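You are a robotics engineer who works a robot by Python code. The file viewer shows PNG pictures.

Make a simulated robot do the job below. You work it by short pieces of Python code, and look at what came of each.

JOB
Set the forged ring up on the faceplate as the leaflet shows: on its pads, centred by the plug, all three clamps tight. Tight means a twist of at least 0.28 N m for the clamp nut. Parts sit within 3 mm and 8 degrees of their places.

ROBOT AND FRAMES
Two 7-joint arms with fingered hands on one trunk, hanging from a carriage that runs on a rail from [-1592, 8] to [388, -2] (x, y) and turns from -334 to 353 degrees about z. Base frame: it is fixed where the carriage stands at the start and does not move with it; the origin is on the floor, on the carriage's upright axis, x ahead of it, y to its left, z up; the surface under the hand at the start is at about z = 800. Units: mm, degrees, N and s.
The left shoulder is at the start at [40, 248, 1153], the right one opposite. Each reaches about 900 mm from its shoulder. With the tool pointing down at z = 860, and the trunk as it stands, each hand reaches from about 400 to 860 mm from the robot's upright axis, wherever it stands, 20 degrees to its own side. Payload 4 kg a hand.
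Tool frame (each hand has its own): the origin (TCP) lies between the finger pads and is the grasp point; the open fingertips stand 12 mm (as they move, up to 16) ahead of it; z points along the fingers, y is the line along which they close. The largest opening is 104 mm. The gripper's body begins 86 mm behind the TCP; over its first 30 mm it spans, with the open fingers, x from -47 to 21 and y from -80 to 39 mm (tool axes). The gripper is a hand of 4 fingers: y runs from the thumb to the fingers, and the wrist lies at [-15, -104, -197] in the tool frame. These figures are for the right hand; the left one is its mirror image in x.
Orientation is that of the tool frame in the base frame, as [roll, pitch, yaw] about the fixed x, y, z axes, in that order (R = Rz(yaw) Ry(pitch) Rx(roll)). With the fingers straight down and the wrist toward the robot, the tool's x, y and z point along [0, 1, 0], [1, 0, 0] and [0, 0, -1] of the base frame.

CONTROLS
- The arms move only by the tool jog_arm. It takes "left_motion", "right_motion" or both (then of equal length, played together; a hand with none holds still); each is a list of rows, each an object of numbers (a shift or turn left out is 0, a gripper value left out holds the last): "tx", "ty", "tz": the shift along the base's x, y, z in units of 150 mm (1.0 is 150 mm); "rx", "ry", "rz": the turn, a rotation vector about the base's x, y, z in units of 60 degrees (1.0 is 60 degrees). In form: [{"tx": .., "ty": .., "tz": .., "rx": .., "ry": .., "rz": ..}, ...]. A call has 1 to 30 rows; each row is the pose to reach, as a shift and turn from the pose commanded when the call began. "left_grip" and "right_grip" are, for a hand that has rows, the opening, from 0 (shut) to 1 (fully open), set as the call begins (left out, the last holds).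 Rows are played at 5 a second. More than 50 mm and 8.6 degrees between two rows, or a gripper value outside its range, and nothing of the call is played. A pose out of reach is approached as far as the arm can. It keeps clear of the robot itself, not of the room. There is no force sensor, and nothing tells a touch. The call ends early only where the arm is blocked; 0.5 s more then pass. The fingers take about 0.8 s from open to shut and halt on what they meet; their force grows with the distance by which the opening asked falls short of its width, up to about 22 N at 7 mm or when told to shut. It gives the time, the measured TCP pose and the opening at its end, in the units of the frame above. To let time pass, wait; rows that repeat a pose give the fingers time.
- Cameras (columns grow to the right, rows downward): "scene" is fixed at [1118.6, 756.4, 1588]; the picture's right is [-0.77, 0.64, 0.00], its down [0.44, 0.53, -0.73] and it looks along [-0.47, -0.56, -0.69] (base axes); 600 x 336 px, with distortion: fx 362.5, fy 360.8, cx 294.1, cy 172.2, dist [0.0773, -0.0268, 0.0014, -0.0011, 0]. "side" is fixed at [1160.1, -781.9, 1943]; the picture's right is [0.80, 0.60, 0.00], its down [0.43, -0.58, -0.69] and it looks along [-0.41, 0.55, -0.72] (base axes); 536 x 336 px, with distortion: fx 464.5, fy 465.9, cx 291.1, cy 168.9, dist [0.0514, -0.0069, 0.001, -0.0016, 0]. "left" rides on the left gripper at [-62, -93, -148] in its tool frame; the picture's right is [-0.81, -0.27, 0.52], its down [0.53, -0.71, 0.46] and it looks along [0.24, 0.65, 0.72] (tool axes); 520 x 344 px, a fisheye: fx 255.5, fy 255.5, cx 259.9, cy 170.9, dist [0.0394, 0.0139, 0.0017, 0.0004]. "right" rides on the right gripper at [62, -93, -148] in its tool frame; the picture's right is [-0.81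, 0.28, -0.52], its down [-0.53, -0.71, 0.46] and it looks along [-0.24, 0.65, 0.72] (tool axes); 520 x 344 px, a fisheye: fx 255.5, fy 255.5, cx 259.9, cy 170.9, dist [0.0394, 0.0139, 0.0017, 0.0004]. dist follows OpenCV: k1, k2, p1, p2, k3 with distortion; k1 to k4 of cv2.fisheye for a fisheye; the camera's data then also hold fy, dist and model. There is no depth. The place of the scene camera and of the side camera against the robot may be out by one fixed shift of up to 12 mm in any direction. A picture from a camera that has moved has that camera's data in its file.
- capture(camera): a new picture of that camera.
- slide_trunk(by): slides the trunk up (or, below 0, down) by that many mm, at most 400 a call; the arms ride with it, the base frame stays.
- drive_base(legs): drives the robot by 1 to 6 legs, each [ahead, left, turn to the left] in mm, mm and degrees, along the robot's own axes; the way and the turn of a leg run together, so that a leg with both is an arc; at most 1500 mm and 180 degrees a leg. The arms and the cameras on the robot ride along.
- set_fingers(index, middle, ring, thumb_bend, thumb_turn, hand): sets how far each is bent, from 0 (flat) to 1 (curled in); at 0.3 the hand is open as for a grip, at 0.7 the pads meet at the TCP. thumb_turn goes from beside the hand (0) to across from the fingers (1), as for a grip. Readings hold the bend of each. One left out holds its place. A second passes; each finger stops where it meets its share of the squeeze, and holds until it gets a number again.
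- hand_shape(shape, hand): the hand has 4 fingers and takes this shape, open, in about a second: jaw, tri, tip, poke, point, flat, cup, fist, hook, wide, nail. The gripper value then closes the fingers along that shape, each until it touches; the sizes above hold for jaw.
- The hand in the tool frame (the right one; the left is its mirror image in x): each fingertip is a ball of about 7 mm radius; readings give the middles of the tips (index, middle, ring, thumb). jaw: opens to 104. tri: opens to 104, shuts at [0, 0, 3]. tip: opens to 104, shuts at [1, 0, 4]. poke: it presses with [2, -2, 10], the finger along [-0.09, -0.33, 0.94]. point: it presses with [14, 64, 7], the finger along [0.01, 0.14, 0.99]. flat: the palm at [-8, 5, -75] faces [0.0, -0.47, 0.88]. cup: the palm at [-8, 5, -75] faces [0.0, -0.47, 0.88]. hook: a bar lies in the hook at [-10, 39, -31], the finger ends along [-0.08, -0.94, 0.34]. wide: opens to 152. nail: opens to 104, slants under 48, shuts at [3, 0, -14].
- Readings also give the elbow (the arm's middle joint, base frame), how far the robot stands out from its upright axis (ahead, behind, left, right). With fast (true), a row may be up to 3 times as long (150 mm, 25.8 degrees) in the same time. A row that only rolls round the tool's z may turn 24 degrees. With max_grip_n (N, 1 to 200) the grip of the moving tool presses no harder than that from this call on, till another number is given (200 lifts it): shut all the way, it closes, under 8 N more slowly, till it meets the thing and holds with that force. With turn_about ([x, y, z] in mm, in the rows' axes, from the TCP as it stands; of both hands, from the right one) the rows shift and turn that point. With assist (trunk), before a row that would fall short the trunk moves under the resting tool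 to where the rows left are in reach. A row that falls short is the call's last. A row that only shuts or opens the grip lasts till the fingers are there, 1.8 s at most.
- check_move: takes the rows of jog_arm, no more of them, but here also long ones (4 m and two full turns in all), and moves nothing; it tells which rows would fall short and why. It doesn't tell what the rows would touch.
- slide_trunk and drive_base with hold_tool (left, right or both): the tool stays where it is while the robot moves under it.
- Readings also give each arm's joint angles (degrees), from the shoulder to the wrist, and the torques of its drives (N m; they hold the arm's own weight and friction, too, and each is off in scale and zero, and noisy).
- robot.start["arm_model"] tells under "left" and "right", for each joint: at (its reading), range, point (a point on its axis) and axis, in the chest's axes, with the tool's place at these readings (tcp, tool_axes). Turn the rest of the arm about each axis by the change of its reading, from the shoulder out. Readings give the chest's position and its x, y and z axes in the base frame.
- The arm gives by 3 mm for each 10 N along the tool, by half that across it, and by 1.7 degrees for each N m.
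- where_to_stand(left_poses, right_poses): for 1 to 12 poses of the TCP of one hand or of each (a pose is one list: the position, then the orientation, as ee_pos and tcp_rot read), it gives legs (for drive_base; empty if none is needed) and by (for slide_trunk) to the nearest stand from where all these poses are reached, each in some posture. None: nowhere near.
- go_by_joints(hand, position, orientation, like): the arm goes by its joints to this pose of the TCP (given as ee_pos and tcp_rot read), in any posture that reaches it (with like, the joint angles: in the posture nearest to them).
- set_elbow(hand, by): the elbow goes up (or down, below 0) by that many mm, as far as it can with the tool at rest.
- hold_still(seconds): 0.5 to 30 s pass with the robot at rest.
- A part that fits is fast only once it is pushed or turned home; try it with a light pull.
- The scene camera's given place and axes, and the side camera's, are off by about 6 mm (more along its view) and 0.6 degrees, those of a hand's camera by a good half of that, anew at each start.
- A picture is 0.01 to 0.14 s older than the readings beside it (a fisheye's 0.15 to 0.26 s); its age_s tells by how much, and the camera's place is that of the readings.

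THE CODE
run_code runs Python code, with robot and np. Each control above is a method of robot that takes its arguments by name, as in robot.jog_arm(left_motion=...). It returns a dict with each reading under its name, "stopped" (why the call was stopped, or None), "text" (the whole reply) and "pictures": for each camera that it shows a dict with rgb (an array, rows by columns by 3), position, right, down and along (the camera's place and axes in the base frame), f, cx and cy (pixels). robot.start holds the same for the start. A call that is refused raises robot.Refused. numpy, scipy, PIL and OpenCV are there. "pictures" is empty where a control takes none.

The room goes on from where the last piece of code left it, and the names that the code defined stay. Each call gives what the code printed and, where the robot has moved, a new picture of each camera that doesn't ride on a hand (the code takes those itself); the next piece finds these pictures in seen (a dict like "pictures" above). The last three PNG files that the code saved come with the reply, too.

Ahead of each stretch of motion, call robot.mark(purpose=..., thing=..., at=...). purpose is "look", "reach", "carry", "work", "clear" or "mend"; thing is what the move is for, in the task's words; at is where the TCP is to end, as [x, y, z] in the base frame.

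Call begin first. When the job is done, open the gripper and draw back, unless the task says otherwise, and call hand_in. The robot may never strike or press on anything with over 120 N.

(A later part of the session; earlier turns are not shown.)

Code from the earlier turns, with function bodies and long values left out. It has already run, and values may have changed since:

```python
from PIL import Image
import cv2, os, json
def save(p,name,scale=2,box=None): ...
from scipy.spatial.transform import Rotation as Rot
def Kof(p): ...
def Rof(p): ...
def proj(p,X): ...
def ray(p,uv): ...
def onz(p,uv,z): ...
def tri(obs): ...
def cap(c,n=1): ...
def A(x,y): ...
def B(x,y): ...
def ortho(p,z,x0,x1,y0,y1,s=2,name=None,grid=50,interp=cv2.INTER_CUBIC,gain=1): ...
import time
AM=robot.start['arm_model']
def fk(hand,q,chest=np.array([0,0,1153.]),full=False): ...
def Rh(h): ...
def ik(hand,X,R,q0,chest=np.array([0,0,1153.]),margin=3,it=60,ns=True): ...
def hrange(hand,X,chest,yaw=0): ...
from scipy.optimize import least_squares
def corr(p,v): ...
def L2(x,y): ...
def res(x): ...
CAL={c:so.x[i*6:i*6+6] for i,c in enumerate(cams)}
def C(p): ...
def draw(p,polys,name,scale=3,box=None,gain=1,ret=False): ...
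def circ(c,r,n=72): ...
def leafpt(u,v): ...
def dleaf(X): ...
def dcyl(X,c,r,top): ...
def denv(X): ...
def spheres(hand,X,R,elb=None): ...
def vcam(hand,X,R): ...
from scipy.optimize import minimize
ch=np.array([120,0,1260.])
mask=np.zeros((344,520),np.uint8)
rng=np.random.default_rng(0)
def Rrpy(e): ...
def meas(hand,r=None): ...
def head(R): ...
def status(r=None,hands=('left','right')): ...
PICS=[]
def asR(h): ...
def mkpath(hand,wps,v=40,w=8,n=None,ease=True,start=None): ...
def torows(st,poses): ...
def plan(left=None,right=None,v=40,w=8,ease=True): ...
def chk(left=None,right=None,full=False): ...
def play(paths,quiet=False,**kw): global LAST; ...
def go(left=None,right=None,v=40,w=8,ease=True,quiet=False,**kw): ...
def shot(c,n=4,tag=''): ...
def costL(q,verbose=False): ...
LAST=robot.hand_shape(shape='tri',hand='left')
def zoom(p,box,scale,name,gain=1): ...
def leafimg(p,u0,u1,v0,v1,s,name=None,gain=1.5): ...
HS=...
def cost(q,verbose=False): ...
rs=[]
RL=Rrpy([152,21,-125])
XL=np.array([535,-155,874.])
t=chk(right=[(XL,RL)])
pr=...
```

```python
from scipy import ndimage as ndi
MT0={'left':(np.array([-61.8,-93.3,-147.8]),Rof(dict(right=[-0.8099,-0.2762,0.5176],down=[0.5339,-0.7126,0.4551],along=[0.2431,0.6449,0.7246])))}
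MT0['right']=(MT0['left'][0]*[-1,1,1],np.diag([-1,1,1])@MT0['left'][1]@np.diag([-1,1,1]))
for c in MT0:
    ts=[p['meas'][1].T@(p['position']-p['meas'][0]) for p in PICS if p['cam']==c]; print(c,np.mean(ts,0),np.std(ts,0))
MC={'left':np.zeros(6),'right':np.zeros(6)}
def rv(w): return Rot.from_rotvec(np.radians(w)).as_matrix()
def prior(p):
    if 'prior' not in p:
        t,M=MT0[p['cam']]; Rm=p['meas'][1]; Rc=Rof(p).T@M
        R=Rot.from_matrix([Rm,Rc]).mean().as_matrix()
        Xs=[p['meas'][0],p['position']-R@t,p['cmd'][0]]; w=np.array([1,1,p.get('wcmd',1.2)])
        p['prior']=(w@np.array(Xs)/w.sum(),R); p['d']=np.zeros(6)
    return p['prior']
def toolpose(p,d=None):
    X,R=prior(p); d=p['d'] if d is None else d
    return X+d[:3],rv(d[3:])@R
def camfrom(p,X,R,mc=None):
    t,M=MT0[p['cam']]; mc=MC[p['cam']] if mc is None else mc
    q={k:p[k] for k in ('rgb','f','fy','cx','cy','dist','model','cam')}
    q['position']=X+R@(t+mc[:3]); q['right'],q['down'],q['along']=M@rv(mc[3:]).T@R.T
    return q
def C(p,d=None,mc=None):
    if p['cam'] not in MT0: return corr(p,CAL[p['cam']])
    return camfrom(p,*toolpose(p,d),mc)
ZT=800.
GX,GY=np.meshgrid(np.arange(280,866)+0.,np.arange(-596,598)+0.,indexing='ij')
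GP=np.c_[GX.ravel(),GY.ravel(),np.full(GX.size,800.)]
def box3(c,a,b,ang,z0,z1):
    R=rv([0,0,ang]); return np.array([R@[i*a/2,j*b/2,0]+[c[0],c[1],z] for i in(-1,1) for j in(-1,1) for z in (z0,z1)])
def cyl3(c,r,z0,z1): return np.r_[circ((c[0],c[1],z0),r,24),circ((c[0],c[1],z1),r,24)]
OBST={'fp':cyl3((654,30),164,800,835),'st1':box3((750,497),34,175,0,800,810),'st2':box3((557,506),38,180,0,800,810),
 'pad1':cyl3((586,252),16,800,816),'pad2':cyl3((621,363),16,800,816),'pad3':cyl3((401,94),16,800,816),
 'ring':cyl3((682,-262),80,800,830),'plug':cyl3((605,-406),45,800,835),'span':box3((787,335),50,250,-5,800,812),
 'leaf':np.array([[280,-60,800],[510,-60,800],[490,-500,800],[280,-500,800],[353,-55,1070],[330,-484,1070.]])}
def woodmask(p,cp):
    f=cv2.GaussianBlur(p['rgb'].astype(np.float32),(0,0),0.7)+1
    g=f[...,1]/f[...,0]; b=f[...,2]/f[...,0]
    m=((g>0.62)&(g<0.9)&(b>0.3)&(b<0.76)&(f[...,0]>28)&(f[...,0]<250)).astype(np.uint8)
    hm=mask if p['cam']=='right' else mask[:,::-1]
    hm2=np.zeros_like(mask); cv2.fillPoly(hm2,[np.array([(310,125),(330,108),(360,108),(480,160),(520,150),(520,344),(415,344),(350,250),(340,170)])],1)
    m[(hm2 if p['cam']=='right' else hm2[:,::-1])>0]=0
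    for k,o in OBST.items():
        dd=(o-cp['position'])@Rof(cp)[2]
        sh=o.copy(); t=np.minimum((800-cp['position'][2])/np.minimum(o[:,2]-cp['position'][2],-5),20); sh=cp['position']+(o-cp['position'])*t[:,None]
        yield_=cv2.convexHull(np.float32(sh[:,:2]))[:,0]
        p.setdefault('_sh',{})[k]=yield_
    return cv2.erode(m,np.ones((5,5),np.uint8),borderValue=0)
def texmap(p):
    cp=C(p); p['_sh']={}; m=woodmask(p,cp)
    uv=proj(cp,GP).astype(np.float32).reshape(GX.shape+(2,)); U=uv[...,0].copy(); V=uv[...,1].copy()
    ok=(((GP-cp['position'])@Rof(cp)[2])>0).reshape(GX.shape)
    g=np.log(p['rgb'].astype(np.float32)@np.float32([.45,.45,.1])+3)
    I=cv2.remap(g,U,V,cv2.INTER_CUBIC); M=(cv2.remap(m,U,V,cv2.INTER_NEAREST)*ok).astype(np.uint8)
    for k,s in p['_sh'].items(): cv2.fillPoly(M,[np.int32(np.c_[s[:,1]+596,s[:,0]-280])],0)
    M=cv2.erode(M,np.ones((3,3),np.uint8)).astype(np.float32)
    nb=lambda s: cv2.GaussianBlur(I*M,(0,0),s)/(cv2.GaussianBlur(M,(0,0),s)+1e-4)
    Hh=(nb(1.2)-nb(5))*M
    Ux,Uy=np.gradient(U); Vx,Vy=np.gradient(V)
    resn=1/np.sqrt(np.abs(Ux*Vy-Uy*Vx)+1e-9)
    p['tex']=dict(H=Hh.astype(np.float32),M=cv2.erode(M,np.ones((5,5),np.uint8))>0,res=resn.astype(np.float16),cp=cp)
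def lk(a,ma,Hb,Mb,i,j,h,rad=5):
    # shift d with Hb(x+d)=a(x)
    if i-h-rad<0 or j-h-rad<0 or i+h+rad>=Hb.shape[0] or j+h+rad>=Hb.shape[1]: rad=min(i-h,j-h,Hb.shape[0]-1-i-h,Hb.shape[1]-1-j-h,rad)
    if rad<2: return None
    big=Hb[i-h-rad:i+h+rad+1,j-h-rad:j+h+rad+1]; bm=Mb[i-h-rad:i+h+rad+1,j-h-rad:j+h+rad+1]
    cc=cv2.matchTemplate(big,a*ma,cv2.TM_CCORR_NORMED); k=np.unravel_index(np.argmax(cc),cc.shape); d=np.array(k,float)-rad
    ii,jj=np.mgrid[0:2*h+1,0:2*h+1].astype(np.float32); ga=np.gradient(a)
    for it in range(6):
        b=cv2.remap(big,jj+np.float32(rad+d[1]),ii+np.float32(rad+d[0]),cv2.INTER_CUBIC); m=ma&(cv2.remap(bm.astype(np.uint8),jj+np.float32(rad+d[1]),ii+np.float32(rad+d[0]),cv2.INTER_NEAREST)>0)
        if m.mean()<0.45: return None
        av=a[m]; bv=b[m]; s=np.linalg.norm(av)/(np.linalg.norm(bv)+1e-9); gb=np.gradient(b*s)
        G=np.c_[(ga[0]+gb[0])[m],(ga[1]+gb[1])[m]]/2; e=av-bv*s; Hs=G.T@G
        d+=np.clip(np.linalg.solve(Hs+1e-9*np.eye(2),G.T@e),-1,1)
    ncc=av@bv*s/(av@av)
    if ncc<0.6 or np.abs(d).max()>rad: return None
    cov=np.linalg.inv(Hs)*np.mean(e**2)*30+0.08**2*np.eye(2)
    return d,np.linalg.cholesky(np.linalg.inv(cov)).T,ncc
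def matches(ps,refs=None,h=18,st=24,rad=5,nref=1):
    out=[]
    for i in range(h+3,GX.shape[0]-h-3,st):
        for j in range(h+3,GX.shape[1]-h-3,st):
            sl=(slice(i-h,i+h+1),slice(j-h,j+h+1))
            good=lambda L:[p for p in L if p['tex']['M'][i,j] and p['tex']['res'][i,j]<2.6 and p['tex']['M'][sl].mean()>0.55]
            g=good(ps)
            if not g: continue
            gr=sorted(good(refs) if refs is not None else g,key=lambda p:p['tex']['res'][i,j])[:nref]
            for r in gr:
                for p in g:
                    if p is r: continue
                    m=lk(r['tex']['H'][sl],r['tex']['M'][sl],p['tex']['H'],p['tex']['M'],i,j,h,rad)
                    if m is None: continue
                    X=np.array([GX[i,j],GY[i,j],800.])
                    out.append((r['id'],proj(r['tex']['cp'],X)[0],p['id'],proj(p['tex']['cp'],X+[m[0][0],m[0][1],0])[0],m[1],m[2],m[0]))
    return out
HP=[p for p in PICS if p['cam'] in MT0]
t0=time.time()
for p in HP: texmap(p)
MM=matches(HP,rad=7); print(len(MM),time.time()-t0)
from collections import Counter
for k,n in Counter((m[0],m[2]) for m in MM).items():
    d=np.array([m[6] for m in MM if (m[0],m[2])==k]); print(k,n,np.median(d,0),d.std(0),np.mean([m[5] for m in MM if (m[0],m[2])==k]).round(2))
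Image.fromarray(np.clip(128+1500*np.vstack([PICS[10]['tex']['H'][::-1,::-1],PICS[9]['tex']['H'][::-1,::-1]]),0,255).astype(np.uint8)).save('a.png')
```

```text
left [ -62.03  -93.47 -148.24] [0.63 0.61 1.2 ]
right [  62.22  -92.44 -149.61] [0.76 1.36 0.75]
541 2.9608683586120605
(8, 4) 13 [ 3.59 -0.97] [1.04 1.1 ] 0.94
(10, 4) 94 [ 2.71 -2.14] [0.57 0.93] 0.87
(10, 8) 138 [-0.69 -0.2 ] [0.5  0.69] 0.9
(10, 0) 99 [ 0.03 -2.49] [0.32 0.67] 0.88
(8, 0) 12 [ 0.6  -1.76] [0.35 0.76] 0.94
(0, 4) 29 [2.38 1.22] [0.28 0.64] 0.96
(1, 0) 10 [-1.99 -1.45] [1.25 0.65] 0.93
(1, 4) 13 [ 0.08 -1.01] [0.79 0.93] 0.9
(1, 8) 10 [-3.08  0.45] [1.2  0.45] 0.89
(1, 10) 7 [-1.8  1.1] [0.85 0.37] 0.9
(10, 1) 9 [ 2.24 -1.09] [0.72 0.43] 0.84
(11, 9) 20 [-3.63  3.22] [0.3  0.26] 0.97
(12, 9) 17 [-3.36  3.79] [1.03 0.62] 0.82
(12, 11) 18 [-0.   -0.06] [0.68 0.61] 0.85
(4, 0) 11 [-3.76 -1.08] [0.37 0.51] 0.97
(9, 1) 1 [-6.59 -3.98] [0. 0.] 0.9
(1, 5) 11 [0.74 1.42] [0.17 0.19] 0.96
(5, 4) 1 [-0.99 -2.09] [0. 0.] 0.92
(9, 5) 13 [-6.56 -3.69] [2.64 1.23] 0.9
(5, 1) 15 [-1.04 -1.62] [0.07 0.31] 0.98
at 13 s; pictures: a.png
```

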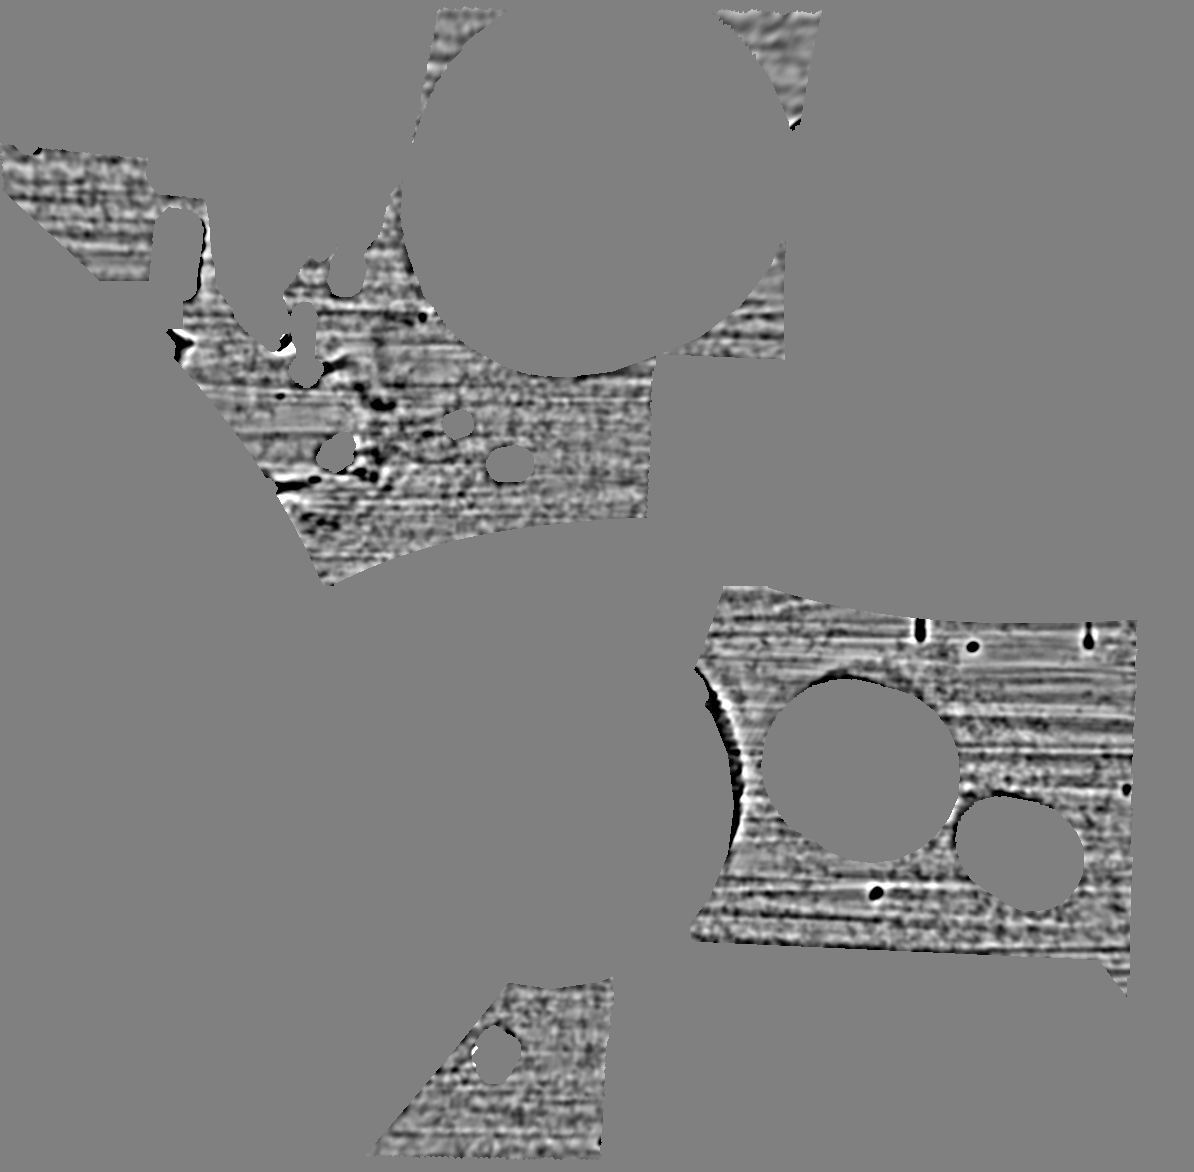

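```python
from collections import defaultdict
def group(MM):
    G=defaultdict(list)
    for m in MM: G[(m[0],m[2])].append(m)
    out=[]
    for (a,b),L in G.items():
        def camray(p,uv):
            q={k:p[k] for k in ('f','fy','cx','cy','dist','model')}; q.update(right=[1,0,0],down=[0,1,0],along=[0,0,1]); return ray(q,uv)
        out.append((a,b,camray(PICS[a],[m[1] for m in L]),camray(PICS[b],[m[3] for m in L]),np.array([m[4] for m in L])))
    return out
def hitz(cp,dc,z):
    d=dc@np.array([cp['right'],cp['down'],cp['along']]); return cp['position']+d*((z-cp['position'][2])/d[:,2])[:,None]
def texres(G,cps,z):
    r=[]
    for a,b,da,db,W in G:
        e=(hitz(cps[a],da,z)-hitz(cps[b],db,z))[:,:2]; r.append(np.einsum('nij,nj->ni',W,e).ravel())
    return np.concatenate(r) if r else np.zeros(0)
def rob(r,c=1.5): return np.sign(r)*np.sqrt(np.log1p((r/c)**2))*c
SP=np.array([.55,.55,.55,.06,.06,.06])
FP=dict(cx=654.,cy=30.,z=833.,ph=0.,hw=7.,re=83.,R=159.)
def BA(ps,G,extra=None,fpkeys=(),verbose=True,mprior=None):
    global ZT
    n=len(ps)
    def unpack(x):
        mc={'left':x[:6],'right':x[6:12]}; z=x[12]; D=x[13:13+6*n].reshape(n,6); fp=dict(FP); fp.update(zip(fpkeys,x[13+6*n:])); return mc,z,D,fp
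    def f(x,parts=False):
        mc,z,D,fp=unpack(x); cps={p['id']:C(p,D[i],mc[p['cam']]) for i,p in enumerate(ps)}
        r=[rob(texres(G,cps,z)),(D/SP).ravel(),x[:12]/np.tile([2,2,2,.35,.35,.35],2),[(z-800)/1.0]]
        if extra: r+=extra(cps,fp,mc,z)
        return r if parts else np.concatenate(r)
    x0=np.r_[MC['left'],MC['right'],ZT,np.concatenate([p['d'] for p in ps]),[FP[k] for k in fpkeys]]
    s=least_squares(f,x0,x_scale='jac',max_nfev=25)
    mc,ZT,D,fp=unpack(s.x); MC.update(mc); FP.update(fp)
    for i,p in enumerate(ps): p['d']=D[i].copy()
    sd=np.sqrt(np.diag(np.linalg.inv(s.jac.T@s.jac)))
    if verbose:
        print('rms',[round(float(np.sqrt(np.mean(np.square(a)))),2) for a in f(s.x,True)],'ZT %.2f +- %.2f'%(ZT,sd[12]))
        print('MC',MC,'\n sd',sd[:12]); print({k:round(float(v),2) for k,v in FP.items()},sd[13+6*n:])
        for p in ps[-14:]: print(p['id'],p['cam'],p['tag'],p['d'],'tool-cmd',toolpose(p)[0]-p['cmd'][0])
BA(HP,group(MM))
for p in HP: texmap(p)
MM=matches(HP,rad=4); G=group(MM); print(len(MM)); BA(HP,G)
```

```text
rms [0.85, 1.01, 1.08, 0.27] ZT 800.27 +- 0.69
MC {'left': array([ 3.62,  1.29, -2.19, -0.26,  0.05, -0.05]), 'right': array([ 3.2 ,  3.94, -0.48,  0.05, -0.25, -0.42])} 
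 sd [0.77 0.74 0.84 0.05 0.05 0.1  0.53 0.48 0.84 0.06 0.05 0.1 ]
{'cx': 654.0, 'cy': 30.0, 'z': 833.0, 'ph': 0.0, 'hw': 7.0, 're': 83.0, 'R': 159.0} []
0 left start [ 0.17  0.44  0.33 -0.01 -0.08 -0.03] tool-cmd [0.19 0.61 0.21]
1 right start [ 0.29 -0.44  0.19  0.13 -0.07 -0.04] tool-cmd [ 0.06 -0.03  0.55]
4 left raised [-0.93 -0.5  -0.82 -0.01  0.06 -0.09] tool-cmd [-0.78 -0.42 -0.2 ]
5 right raised [ 0.07  0.45  0.08 -0.03  0.02 -0.07] tool-cmd [-0.06  0.28  0.68]
8 left hover b1 [0.57 0.13 0.77 0.02 0.01 0.14] tool-cmd [0.05 0.43 0.89]
9 right leaflet far [-0.01  0.21 -0.26  0.05  0.05  0.19] tool-cmd [-0.55  0.28  0.67]
10 left hover b1 low [ 0.33 -0.32 -0.13 -0.   -0.   -0.02] tool-cmd [ 0.1  -1.19  0.33]
11 right leaflet mid [-0.17  0.42  0.54  0.02 -0.02  0.06] tool-cmd [-1.64 -0.04  1.34]
12 right leaflet near [-0.33 -0.39 -0.78 -0.04  0.02 -0.14] tool-cmd [-0.98  0.18  0.05]
587
rms [0.79, 1.06, 1.06, 0.4] ZT 800.40 +- 0.68
MC {'left': array([ 3.77,  1.08, -2.27, -0.28, -0.02, -0.03]), 'right': array([ 2.6 ,  3.95, -0.16,  0.06, -0.21, -0.45])} 
 sd [0.73 0.72 0.83 0.05 0.04 0.09 0.36 0.41 0.79 0.04 0.04 0.09]
{'cx': 654.0, 'cy': 30.0, 'z': 833.0, 'ph': 0.0, 'hw': 7.0, 're': 83.0, 'R': 159.0} []
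0 left start [ 0.1   0.56  0.25 -0.01 -0.07 -0.04] tool-cmd [0.12 0.73 0.12]
1 right start [ 0.39 -0.5   0.5   0.12 -0.06 -0.02] tool-cmd [ 0.15 -0.09  0.85]
4 left raised [-0.94 -0.17 -0.97 -0.03  0.09 -0.09] tool-cmd [-0.78 -0.09 -0.36]
5 right raised [ 0.08  0.43 -0.14 -0.02  0.02 -0.06] tool-cmd [-0.06  0.26  0.45]
8 left hover b1 [ 0.52 -0.04  0.91  0.02  0.    0.14] tool-cmd [-0.    0.26  1.02]
9 right leaflet far [ 0.18  0.27 -0.43  0.01  0.09  0.18] tool-cmd [-0.37  0.34  0.5 ]
10 left hover b1 low [ 0.19 -0.55 -0.01 -0.   -0.04 -0.02] tool-cmd [-0.04 -1.43  0.44]
11 right leaflet mid [-0.26  0.45  0.4  -0.   -0.02  0.05] tool-cmd [-1.72 -0.    1.21]
12 right leaflet near [-0.27 -0.46 -0.62 -0.03 -0.01 -0.18] tool-cmd [-0.92  0.1   0.21]
at 13 s; pictures: none, as the robot has not moved
```

```python
def ball(cp,X,r,n=36):
    d=X-cp['position']; d/=np.linalg.norm(d); a=np.cross(d,[0.1,0.2,1]); a/=np.linalg.norm(a); b=np.cross(d,a)
    t=np.linspace(0,2*np.pi,n+1)[:,None]; return X+r*(np.cos(t)*a+np.sin(t)*b)
def tipsw(p):
    X,R=toolpose(p); return p['tips']@R.T+X
def tipdraw(p,box,scale=6,name=None,extra=[]):
    cp=C(p); return draw(cp,[(ball(cp,t,7),0) for t in tipsw(p)]+extra,name,scale,box,2.0,True)
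a=tipdraw(PICS[10],(220,150,320,290)); b=tipdraw(PICS[12],(220,150,320,290))
Image.fromarray(np.hstack([a,b])).save('a.png')
def slotf(k,fp=None):
    fp=fp or FP; a=np.radians(fp['ph']+120*k); return np.array([fp['cx'],fp['cy'],0]),np.array([np.cos(a),np.sin(a),0]),np.array([-np.sin(a),np.cos(a),0])
def sp(k,r,t=0,z=0,fp=None):
    c,u,v=slotf(k,fp); return c+np.multiply.outer(r,u)+np.multiply.outer(t,v)+np.multiply.outer(z,[0,0,1.])
def fppolys():
    P_=[(circ((FP['cx'],FP['cy'],FP['z']),FP['R'],240),0)]
    for k in range(3):
        P_.append((np.array([sp(k,r,t*FP['hw'],FP['z']) for r,t in ((FP['R'],1),(120,1),(FP['re'],1),(FP['re'],-1),(120,-1),(FP['R'],-1))]),1))
    return P_
draw(C(PICS[1]),fppolys(),'b.png',5,(20,125,255,344))
draw(C(PICS[10]),fppolys(),'c.png',7,(220,0,420,160))
```

```text
at 13 s; pictures: a.png, b.png, c.png
```

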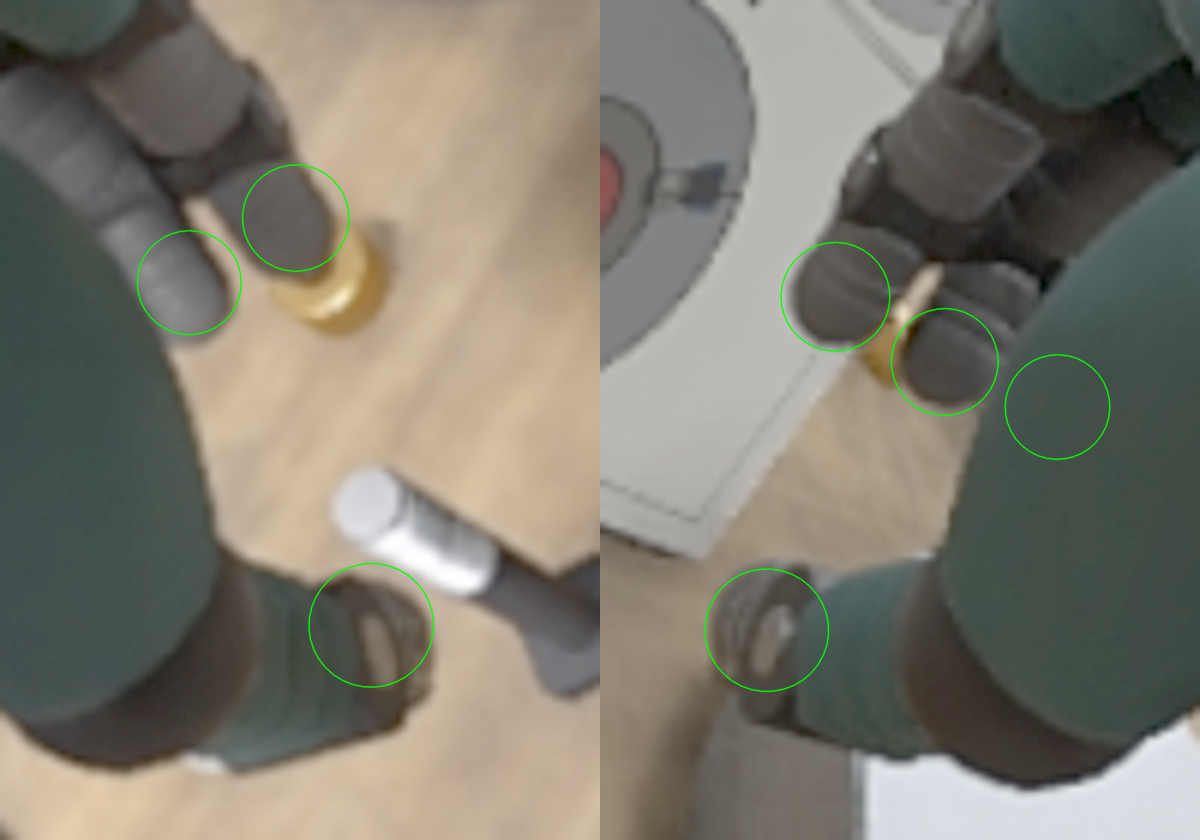

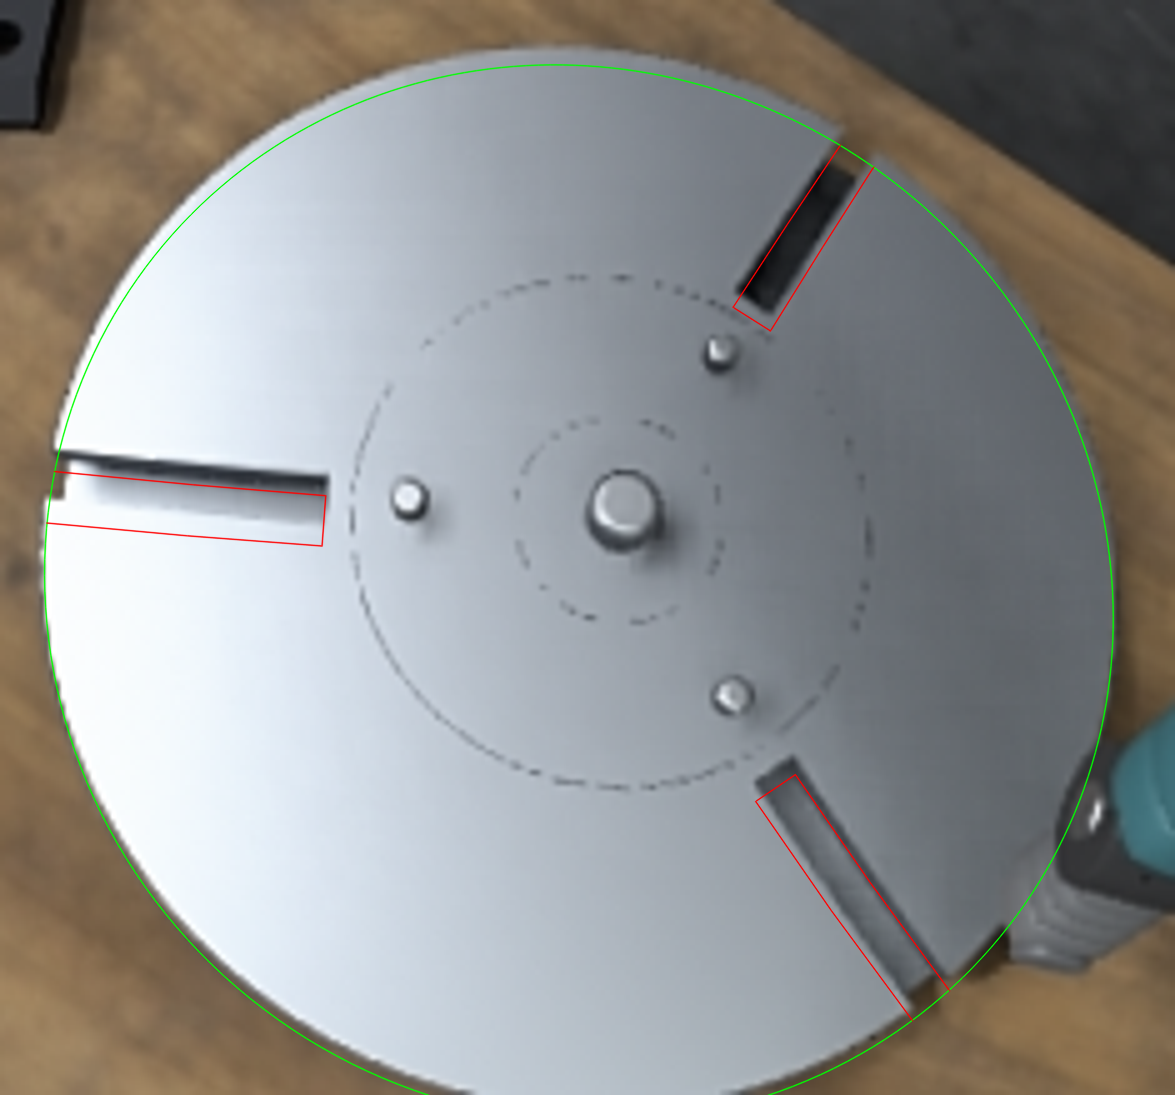

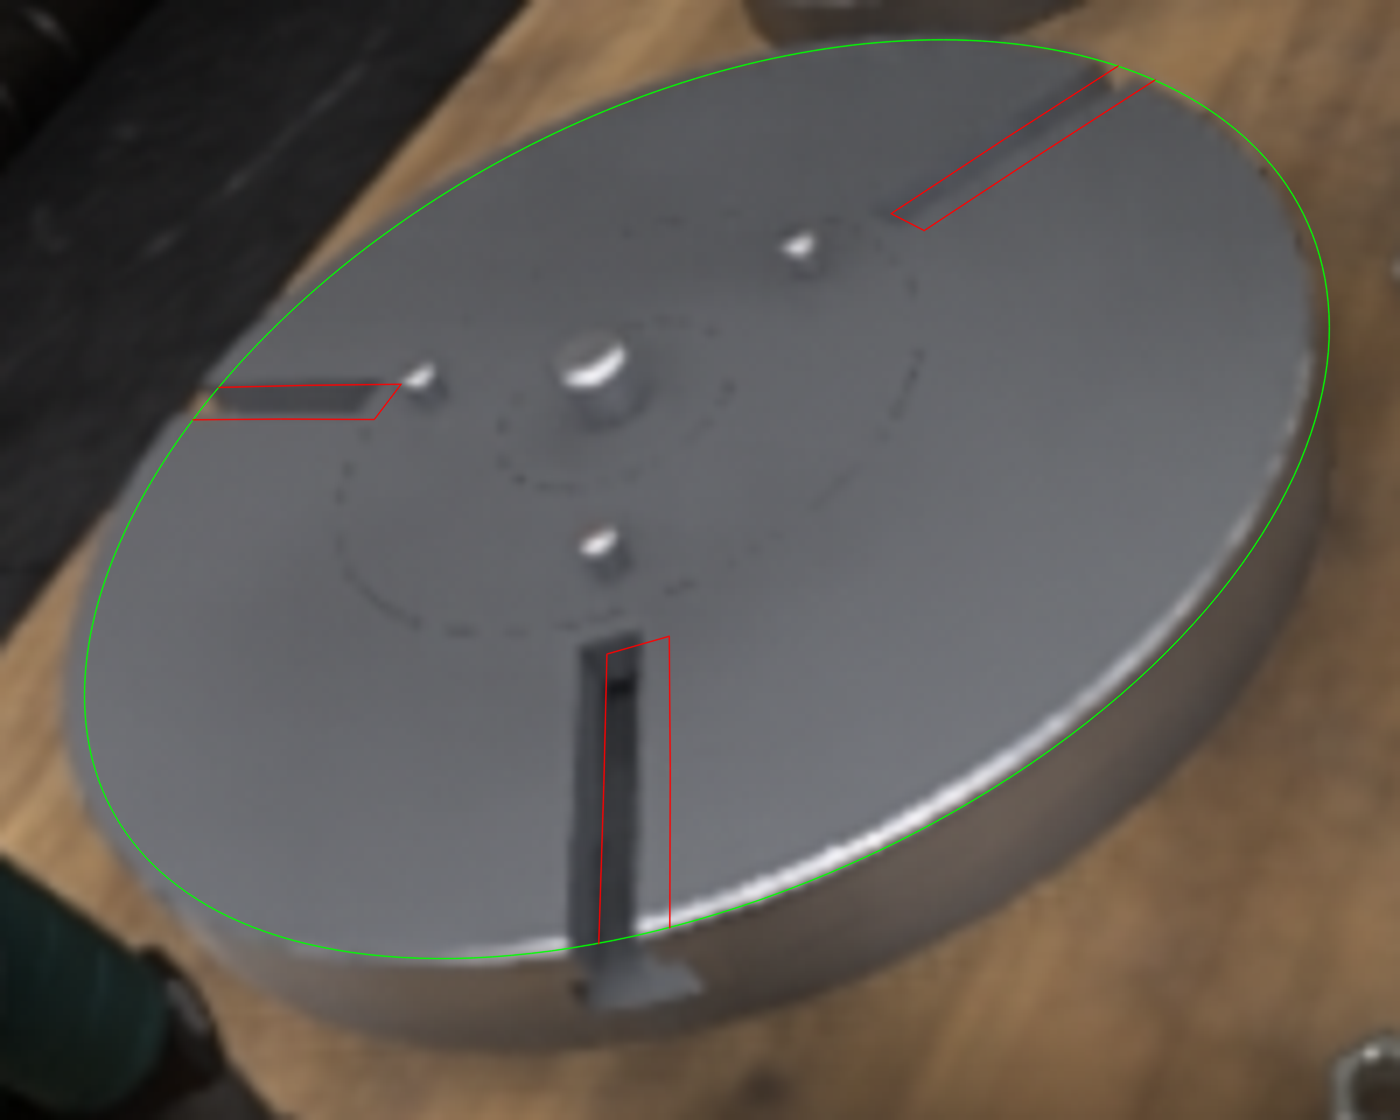

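```python
def lin(p):
    if 'lin' not in p: p['lin']=((p['rgb']/255.)**2.0).astype(np.float32)
    return p['lin']
def handmask(p):
    cp=C(p); m=np.zeros((344,520),np.uint8)
    poly=np.array([(310,125),(330,108),(360,108),(480,160),(520,150),(520,344),(415,344),(360,245),(300,290),(270,265),(280,215),(305,185)])
    if p['cam']=='left': poly=np.c_[519-poly[:,0],poly[:,1]]
    cv2.fillPoly(m,[np.int32(poly)],1); T=proj(cp,tipsw(p)); fl=(lambda u:(519-u[0],u[1])) if p['cam']=='left' else (lambda u:u)
    for k,base in ((0,(320,140)),(1,(335,160)),(2,(345,180)),(3,(300,255))):
        cv2.line(m,tuple(np.int32(T[k]).tolist()),fl(base),1,36)
    return m
def findedges(p,cp,X,X2,rad=3,minc=0.12,pol=0,hm=None,ch=None):
    uv=proj(cp,X); t=proj(cp,X2)-uv; t/=np.linalg.norm(t,axis=1)[:,None]+1e-9; n=np.c_[-t[:,1],t[:,0]]
    s=np.arange(-rad-1.5,rad+1.51,0.25); L=lin(p); Hh,W=L.shape[:2]
    prof=0
    for o in (-.7,0,.7):
        Q=(uv[:,None]+n[:,None]*s[None,:,None]+t[:,None]*o).astype(np.float32)
        prof=prof+cv2.remap(L,Q[...,0].copy(),Q[...,1].copy(),cv2.INTER_CUBIC)/3
    g=ndi.gaussian_filter1d(prof,2.0,axis=1,order=1)*4
    if ch is not None: mag=np.abs(g@np.array(ch,np.float32)) if pol==0 else pol*(g@np.array(ch,np.float32))
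    else: mag=np.linalg.norm(g,axis=2)/1.73 if pol==0 else pol*g.mean(2)
    lev=prof.mean((1,2))+0.003
    sc=mag*np.exp(-(s/(rad*1.3))**2); sc[:,:6]=-1; sc[:,-6:]=-1
    k=sc.argmax(1); i=np.arange(len(k))
    for _ in range(3): k=np.clip(k+(mag[i,k+1]>mag[i,k])*1-(mag[i,k-1]>mag[i,k])*1,2,len(s)-3)
    a,b,c=mag[i,k-1],mag[i,k],mag[i,k+1]; off=s[k]+0.25*np.clip(0.5*(a-c)/(a-2*b+c-1e-12),-1,1)
    ok=(b/lev>minc)&(b>=a)&(b>=c)&(np.abs(off)<rad)&(uv[:,0]>3)&(uv[:,0]<W-4)&(uv[:,1]>3)&(uv[:,1]<Hh-4)&(((X-cp['position'])@cp['along'])>0)
    if hm is not None: ok&=hm[np.clip(uv[:,1].astype(int),0,Hh-1),np.clip(uv[:,0].astype(int),0,W-1)]==0
    return ok,uv+n*off[:,None],n
def slotsamples(fp):
    r=np.arange(88,154,5.); X=[];T=[]
    for k in range(3):
        c,u,v=slotf(k,fp)
        X+=[sp(k,r,fp['hw']+0*r,fp['z']+0*r,fp),sp(k,r,-fp['hw']+0*r,fp['z']+0*r,fp),sp(k,np.full(3,fp['re']),np.array([-3,0,3.]),np.full(3,fp['z']),fp)]
        T+=[np.tile(u,(len(r),1)),np.tile(-u,(len(r),1)),np.tile(v,(3,1))]
    return np.vstack(X),np.vstack(T)
def slotobs(ps,rad):
    X,T=slotsamples(FP); E={}
    for p in ps:
        E[p['id']]=findedges(p,C(p),X,X+T,rad,0.05,pol=-1,hm=handmask(p))
    return E
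TIPOBS=[(10,0,(220+289/6-.5,150+231/6-.5)),(10,1,(220+180/6-.5,150+297/6-.5)),(12,0,(220+(843-600)/6-.5,150+295/6-.5)),(12,1,(220+(947-600)/6-.5,150+358/6-.5))]
def mkextra(E):
    def extra(cps,fp,mc,z):
        X,T=slotsamples(fp); r=[]
        for i,(ok,uv,n) in E.items():
            if ok.any(): r.append(np.sum((proj(cps[i],X[ok])-uv[ok])*n[ok],1)/0.4)
        rt=[]
        for i,k,uv in TIPOBS:
            p=PICS[i]; cp=camfrom(p,np.zeros(3),np.eye(3),mc[p['cam']]); rt+=list((proj(cp,p['tips'][k])[0]-uv)/1.0)
        return [rob(np.concatenate(r)),np.array(rt)]
    return extra
FP.update(cx=658.7,cy=32.,hw=6.7)
for rad in (3,2,1.5):
    E=slotobs(HP,rad); print({i:int(e[0].sum()) for i,e in E.items()})
    BA(HP,G,mkextra(E),('cx','cy','z','ph','hw','re'),verbose=rad==1.5)
draw(C(PICS[12]),fppolys(),'a.png',12,(225,265,345,344),1.6)
draw(C(PICS[1]),fppolys(),'b.png',5,(20,125,255,344))
draw(C(PICS[10]),fppolys(),'c.png',7,(220,0,420,160))
```

```text
{0: 92, 1: 91, 4: 81, 5: 62, 8: 90, 9: 13, 10: 85, 11: 40, 12: 34}
{0: 82, 1: 92, 4: 78, 5: 62, 8: 89, 9: 12, 10: 85, 11: 42, 12: 62}
{0: 79, 1: 92, 4: 78, 5: 62, 8: 87, 9: 12, 10: 85, 11: 42, 12: 62}
rms [0.79, 1.13, 0.99, 0.41, 0.43, 0.74] ZT 800.41 +- 0.51
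MC {'left': array([ 3.16,  2.2 , -1.61, -0.27, -0.02, -0.  ]), 'right': array([ 2.33,  3.98,  0.67,  0.04, -0.18, -0.39])} 
 sd [0.53 0.56 0.61 0.04 0.04 0.08 0.31 0.36 0.56 0.04 0.03 0.08]
{'cx': 657.76, 'cy': 32.2, 'z': 836.56, 'ph': -0.32, 'hw': 7.0, 're': 81.57, 'R': 159.0} [0.28 0.26 0.51 0.07 0.04 0.13]
0 left start [ 0.03  0.46  0.15 -0.01 -0.07 -0.04] tool-cmd [0.05 0.63 0.03]
1 right start [ 0.41 -0.57  0.49  0.11 -0.07 -0.01] tool-cmd [ 0.18 -0.16  0.85]
4 left raised [-1.12 -0.32 -1.29 -0.03  0.1  -0.09] tool-cmd [-0.97 -0.23 -0.68]
5 right raised [-0.1   0.05 -0.26 -0.01  0.02 -0.06] tool-cmd [-0.23 -0.12  0.33]
8 left hover b1 [ 0.72  0.42  0.98  0.02 -0.    0.14] tool-cmd [0.19 0.72 1.09]
9 right leaflet far [ 0.15  0.03 -0.4   0.04  0.1   0.2 ] tool-cmd [-0.4   0.1   0.53]
10 left hover b1 low [ 0.38 -0.08  0.18 -0.01 -0.05 -0.02] tool-cmd [ 0.15 -0.95  0.64]
11 right leaflet mid [-0.32  0.44  0.5  -0.   -0.02  0.06] tool-cmd [-1.78 -0.02  1.31]
12 right leaflet near [-0.14 -0.43 -0.47 -0.08  0.03 -0.18] tool-cmd [-0.8   0.13  0.36]
at 13 s; pictures: a.png, b.png, c.png
```

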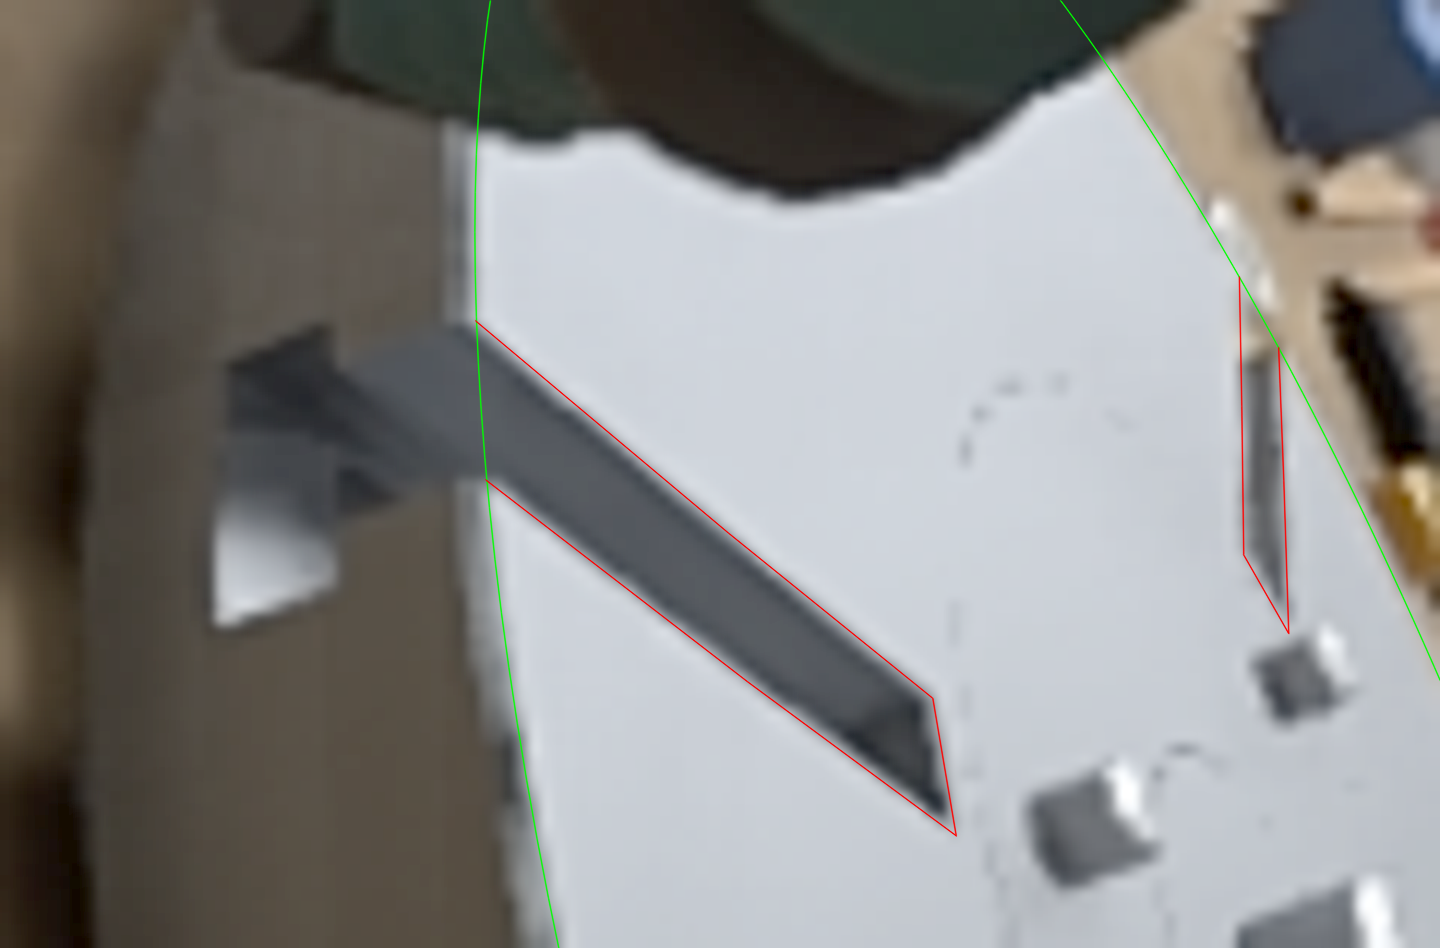

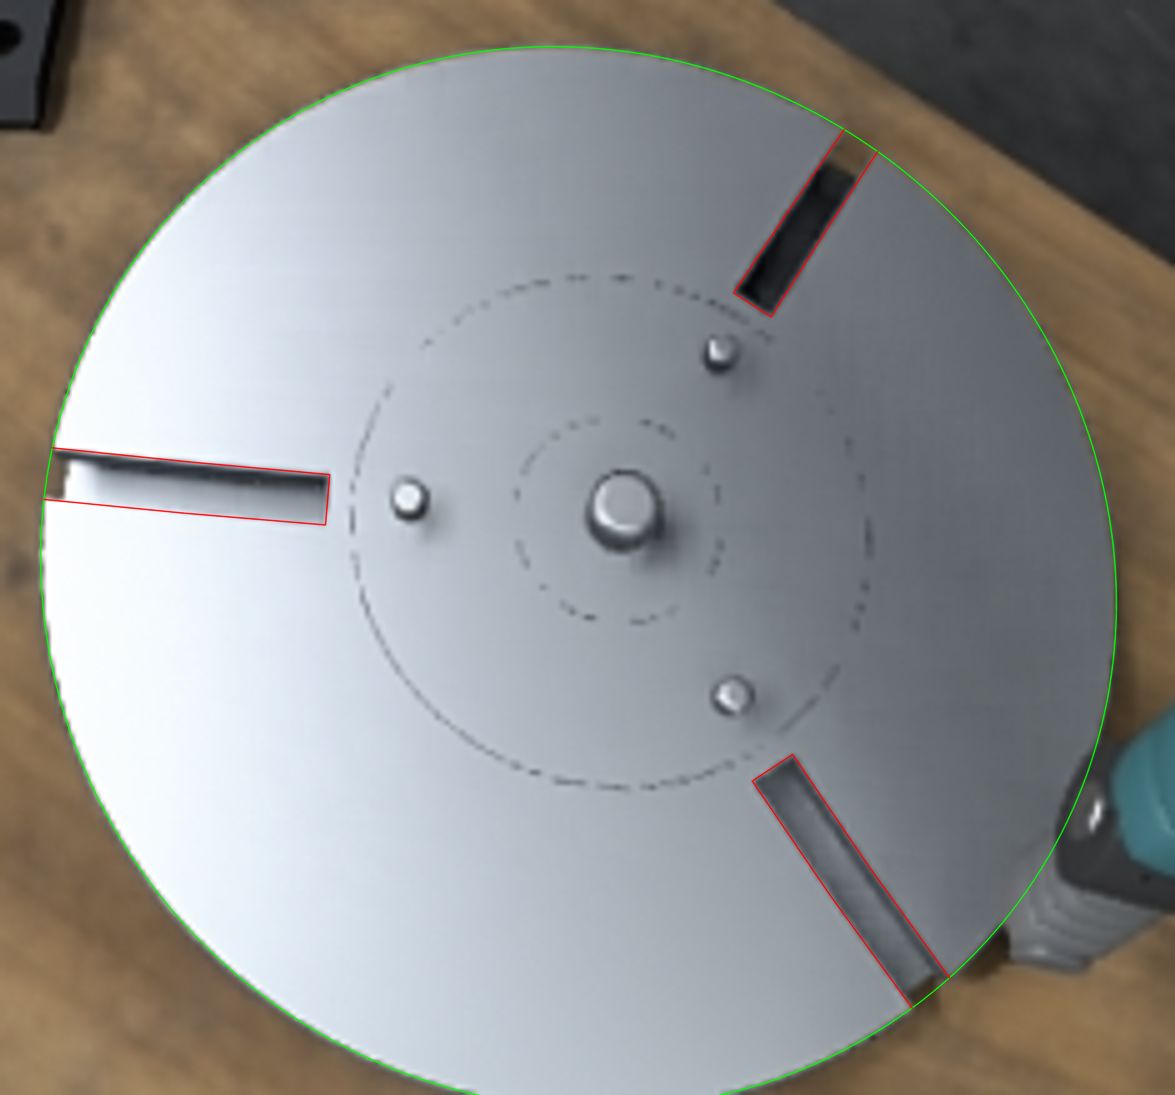

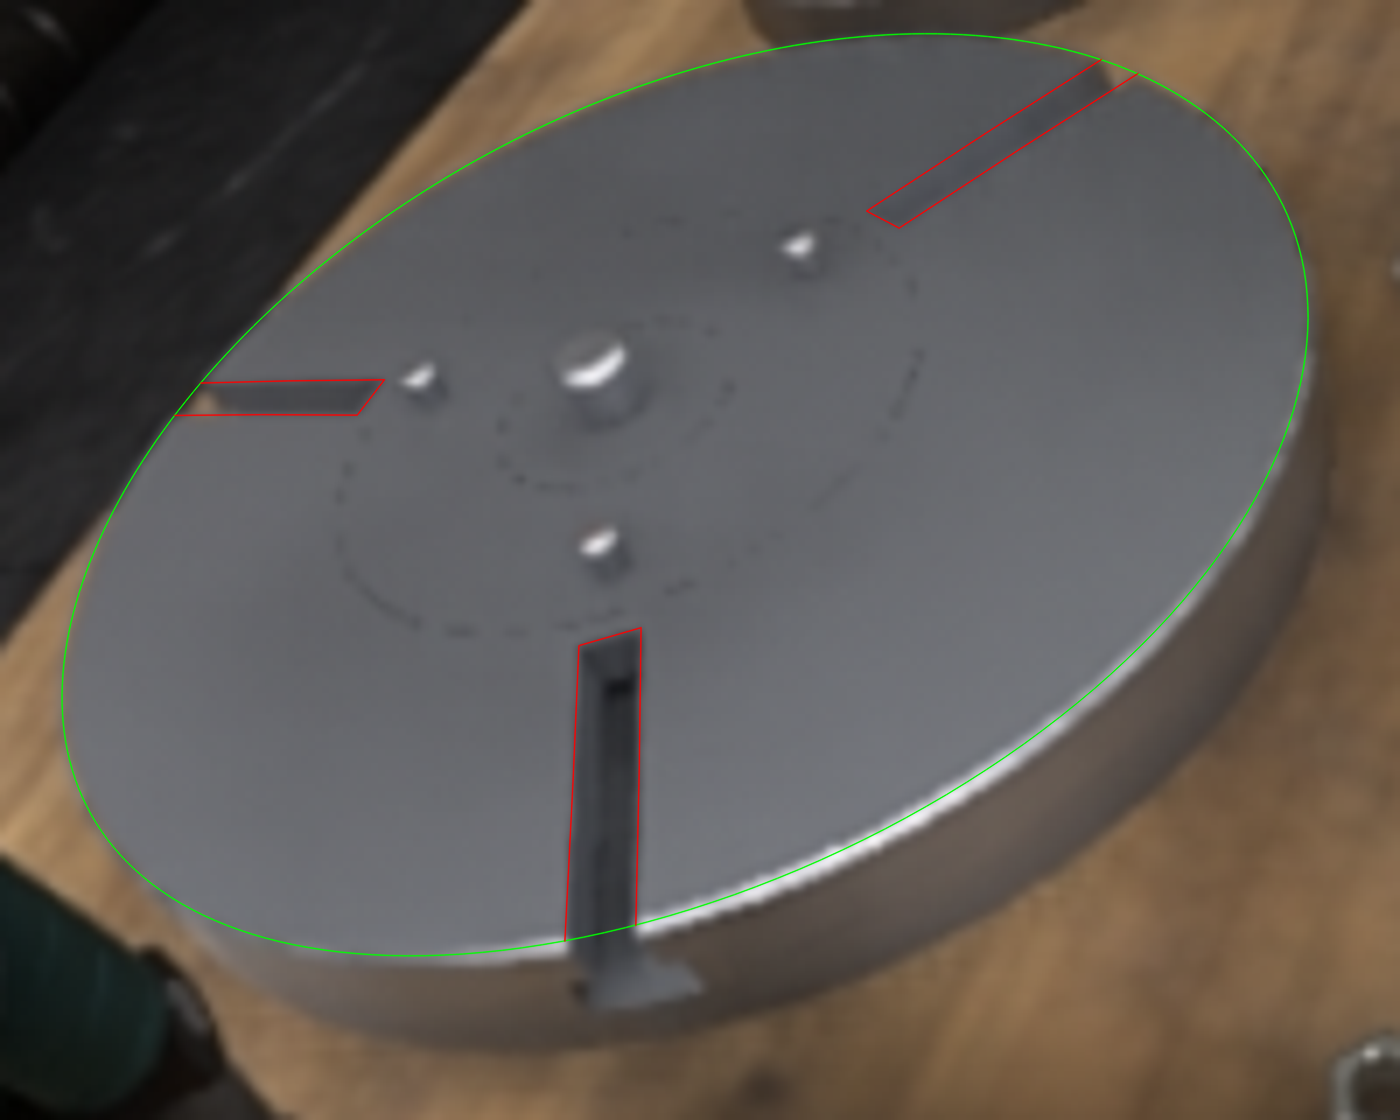

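```python
def rectify(cp,fun,a0,a1,b0,b1,s,grid=5,gain=1.6):
    aa=a0+(np.arange(int((a1-a0)*s))+.5)/s; bb=b1-(np.arange(int((b1-b0)*s))+.5)/s
    Aa,Bb=np.meshgrid(aa,bb); uv=proj(cp,fun(Aa.ravel(),Bb.ravel())).astype(np.float32).reshape(Aa.shape+(2,))
    im=cv2.remap(cp['rgb'],uv[...,0].copy(),uv[...,1].copy(),cv2.INTER_CUBIC)
    im=np.clip(255*(im/255.)**(1/gain),0,255).astype(np.uint8)
    if grid:
        for a in np.arange(np.ceil(a0/grid)*grid,a1,grid):
            c=int((a-a0)*s); im[::5,c]=(0,255,0); cv2.putText(im,'%g'%a,(c+2,12),0,0.4,(255,255,0),1)
        for b in np.arange(np.ceil(b0/grid)*grid,b1,grid):
            r=int((b1-b)*s)
            if r<im.shape[0]: im[r,::5]=(0,255,0); cv2.putText(im,'%g'%b,(2,r-2),0,0.4,(255,255,0),1)
    return im
def mouth(p,k,s=16): return rectify(C(p),lambda t,z: sp(k,np.sqrt(160**2-t**2),t,z),-22,22,797,842,s)
Image.fromarray(np.hstack([mouth(PICS[12],2),mouth(PICS[10],1)])).save('a.png')
def sq(c,a,ang,z,b=None):
    b=b or a; R=rv([0,0,ang]); return np.array([R@[i*a/2,j*b/2,0]+[c[0],c[1],z] for i,j in ((1,1),(-1,1),(-1,-1),(1,-1),(1,1))])
def boltpolys(c,ang,z0=None,a=21,hh=7,L=93):
    z0=ZT if z0 is None else z0
    return [(sq(c,a,ang,z0),0),(sq(c,a,ang,z0+hh),1),(circ((c[0],c[1],z0+L),5),2),(circ((c[0],c[1],z0+hh),6),2)]
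ims=[]
for i in (10,8,0,4):
    ims.append(ortho(C(PICS[i]),ZT+7,475,520,268,313,12,None,5,gain=1.8))
Image.fromarray(np.vstack([np.hstack(ims[:2]),np.hstack(ims[2:])])).save('b.png')
```

```text
at 13 s; pictures: a.png, b.png
```

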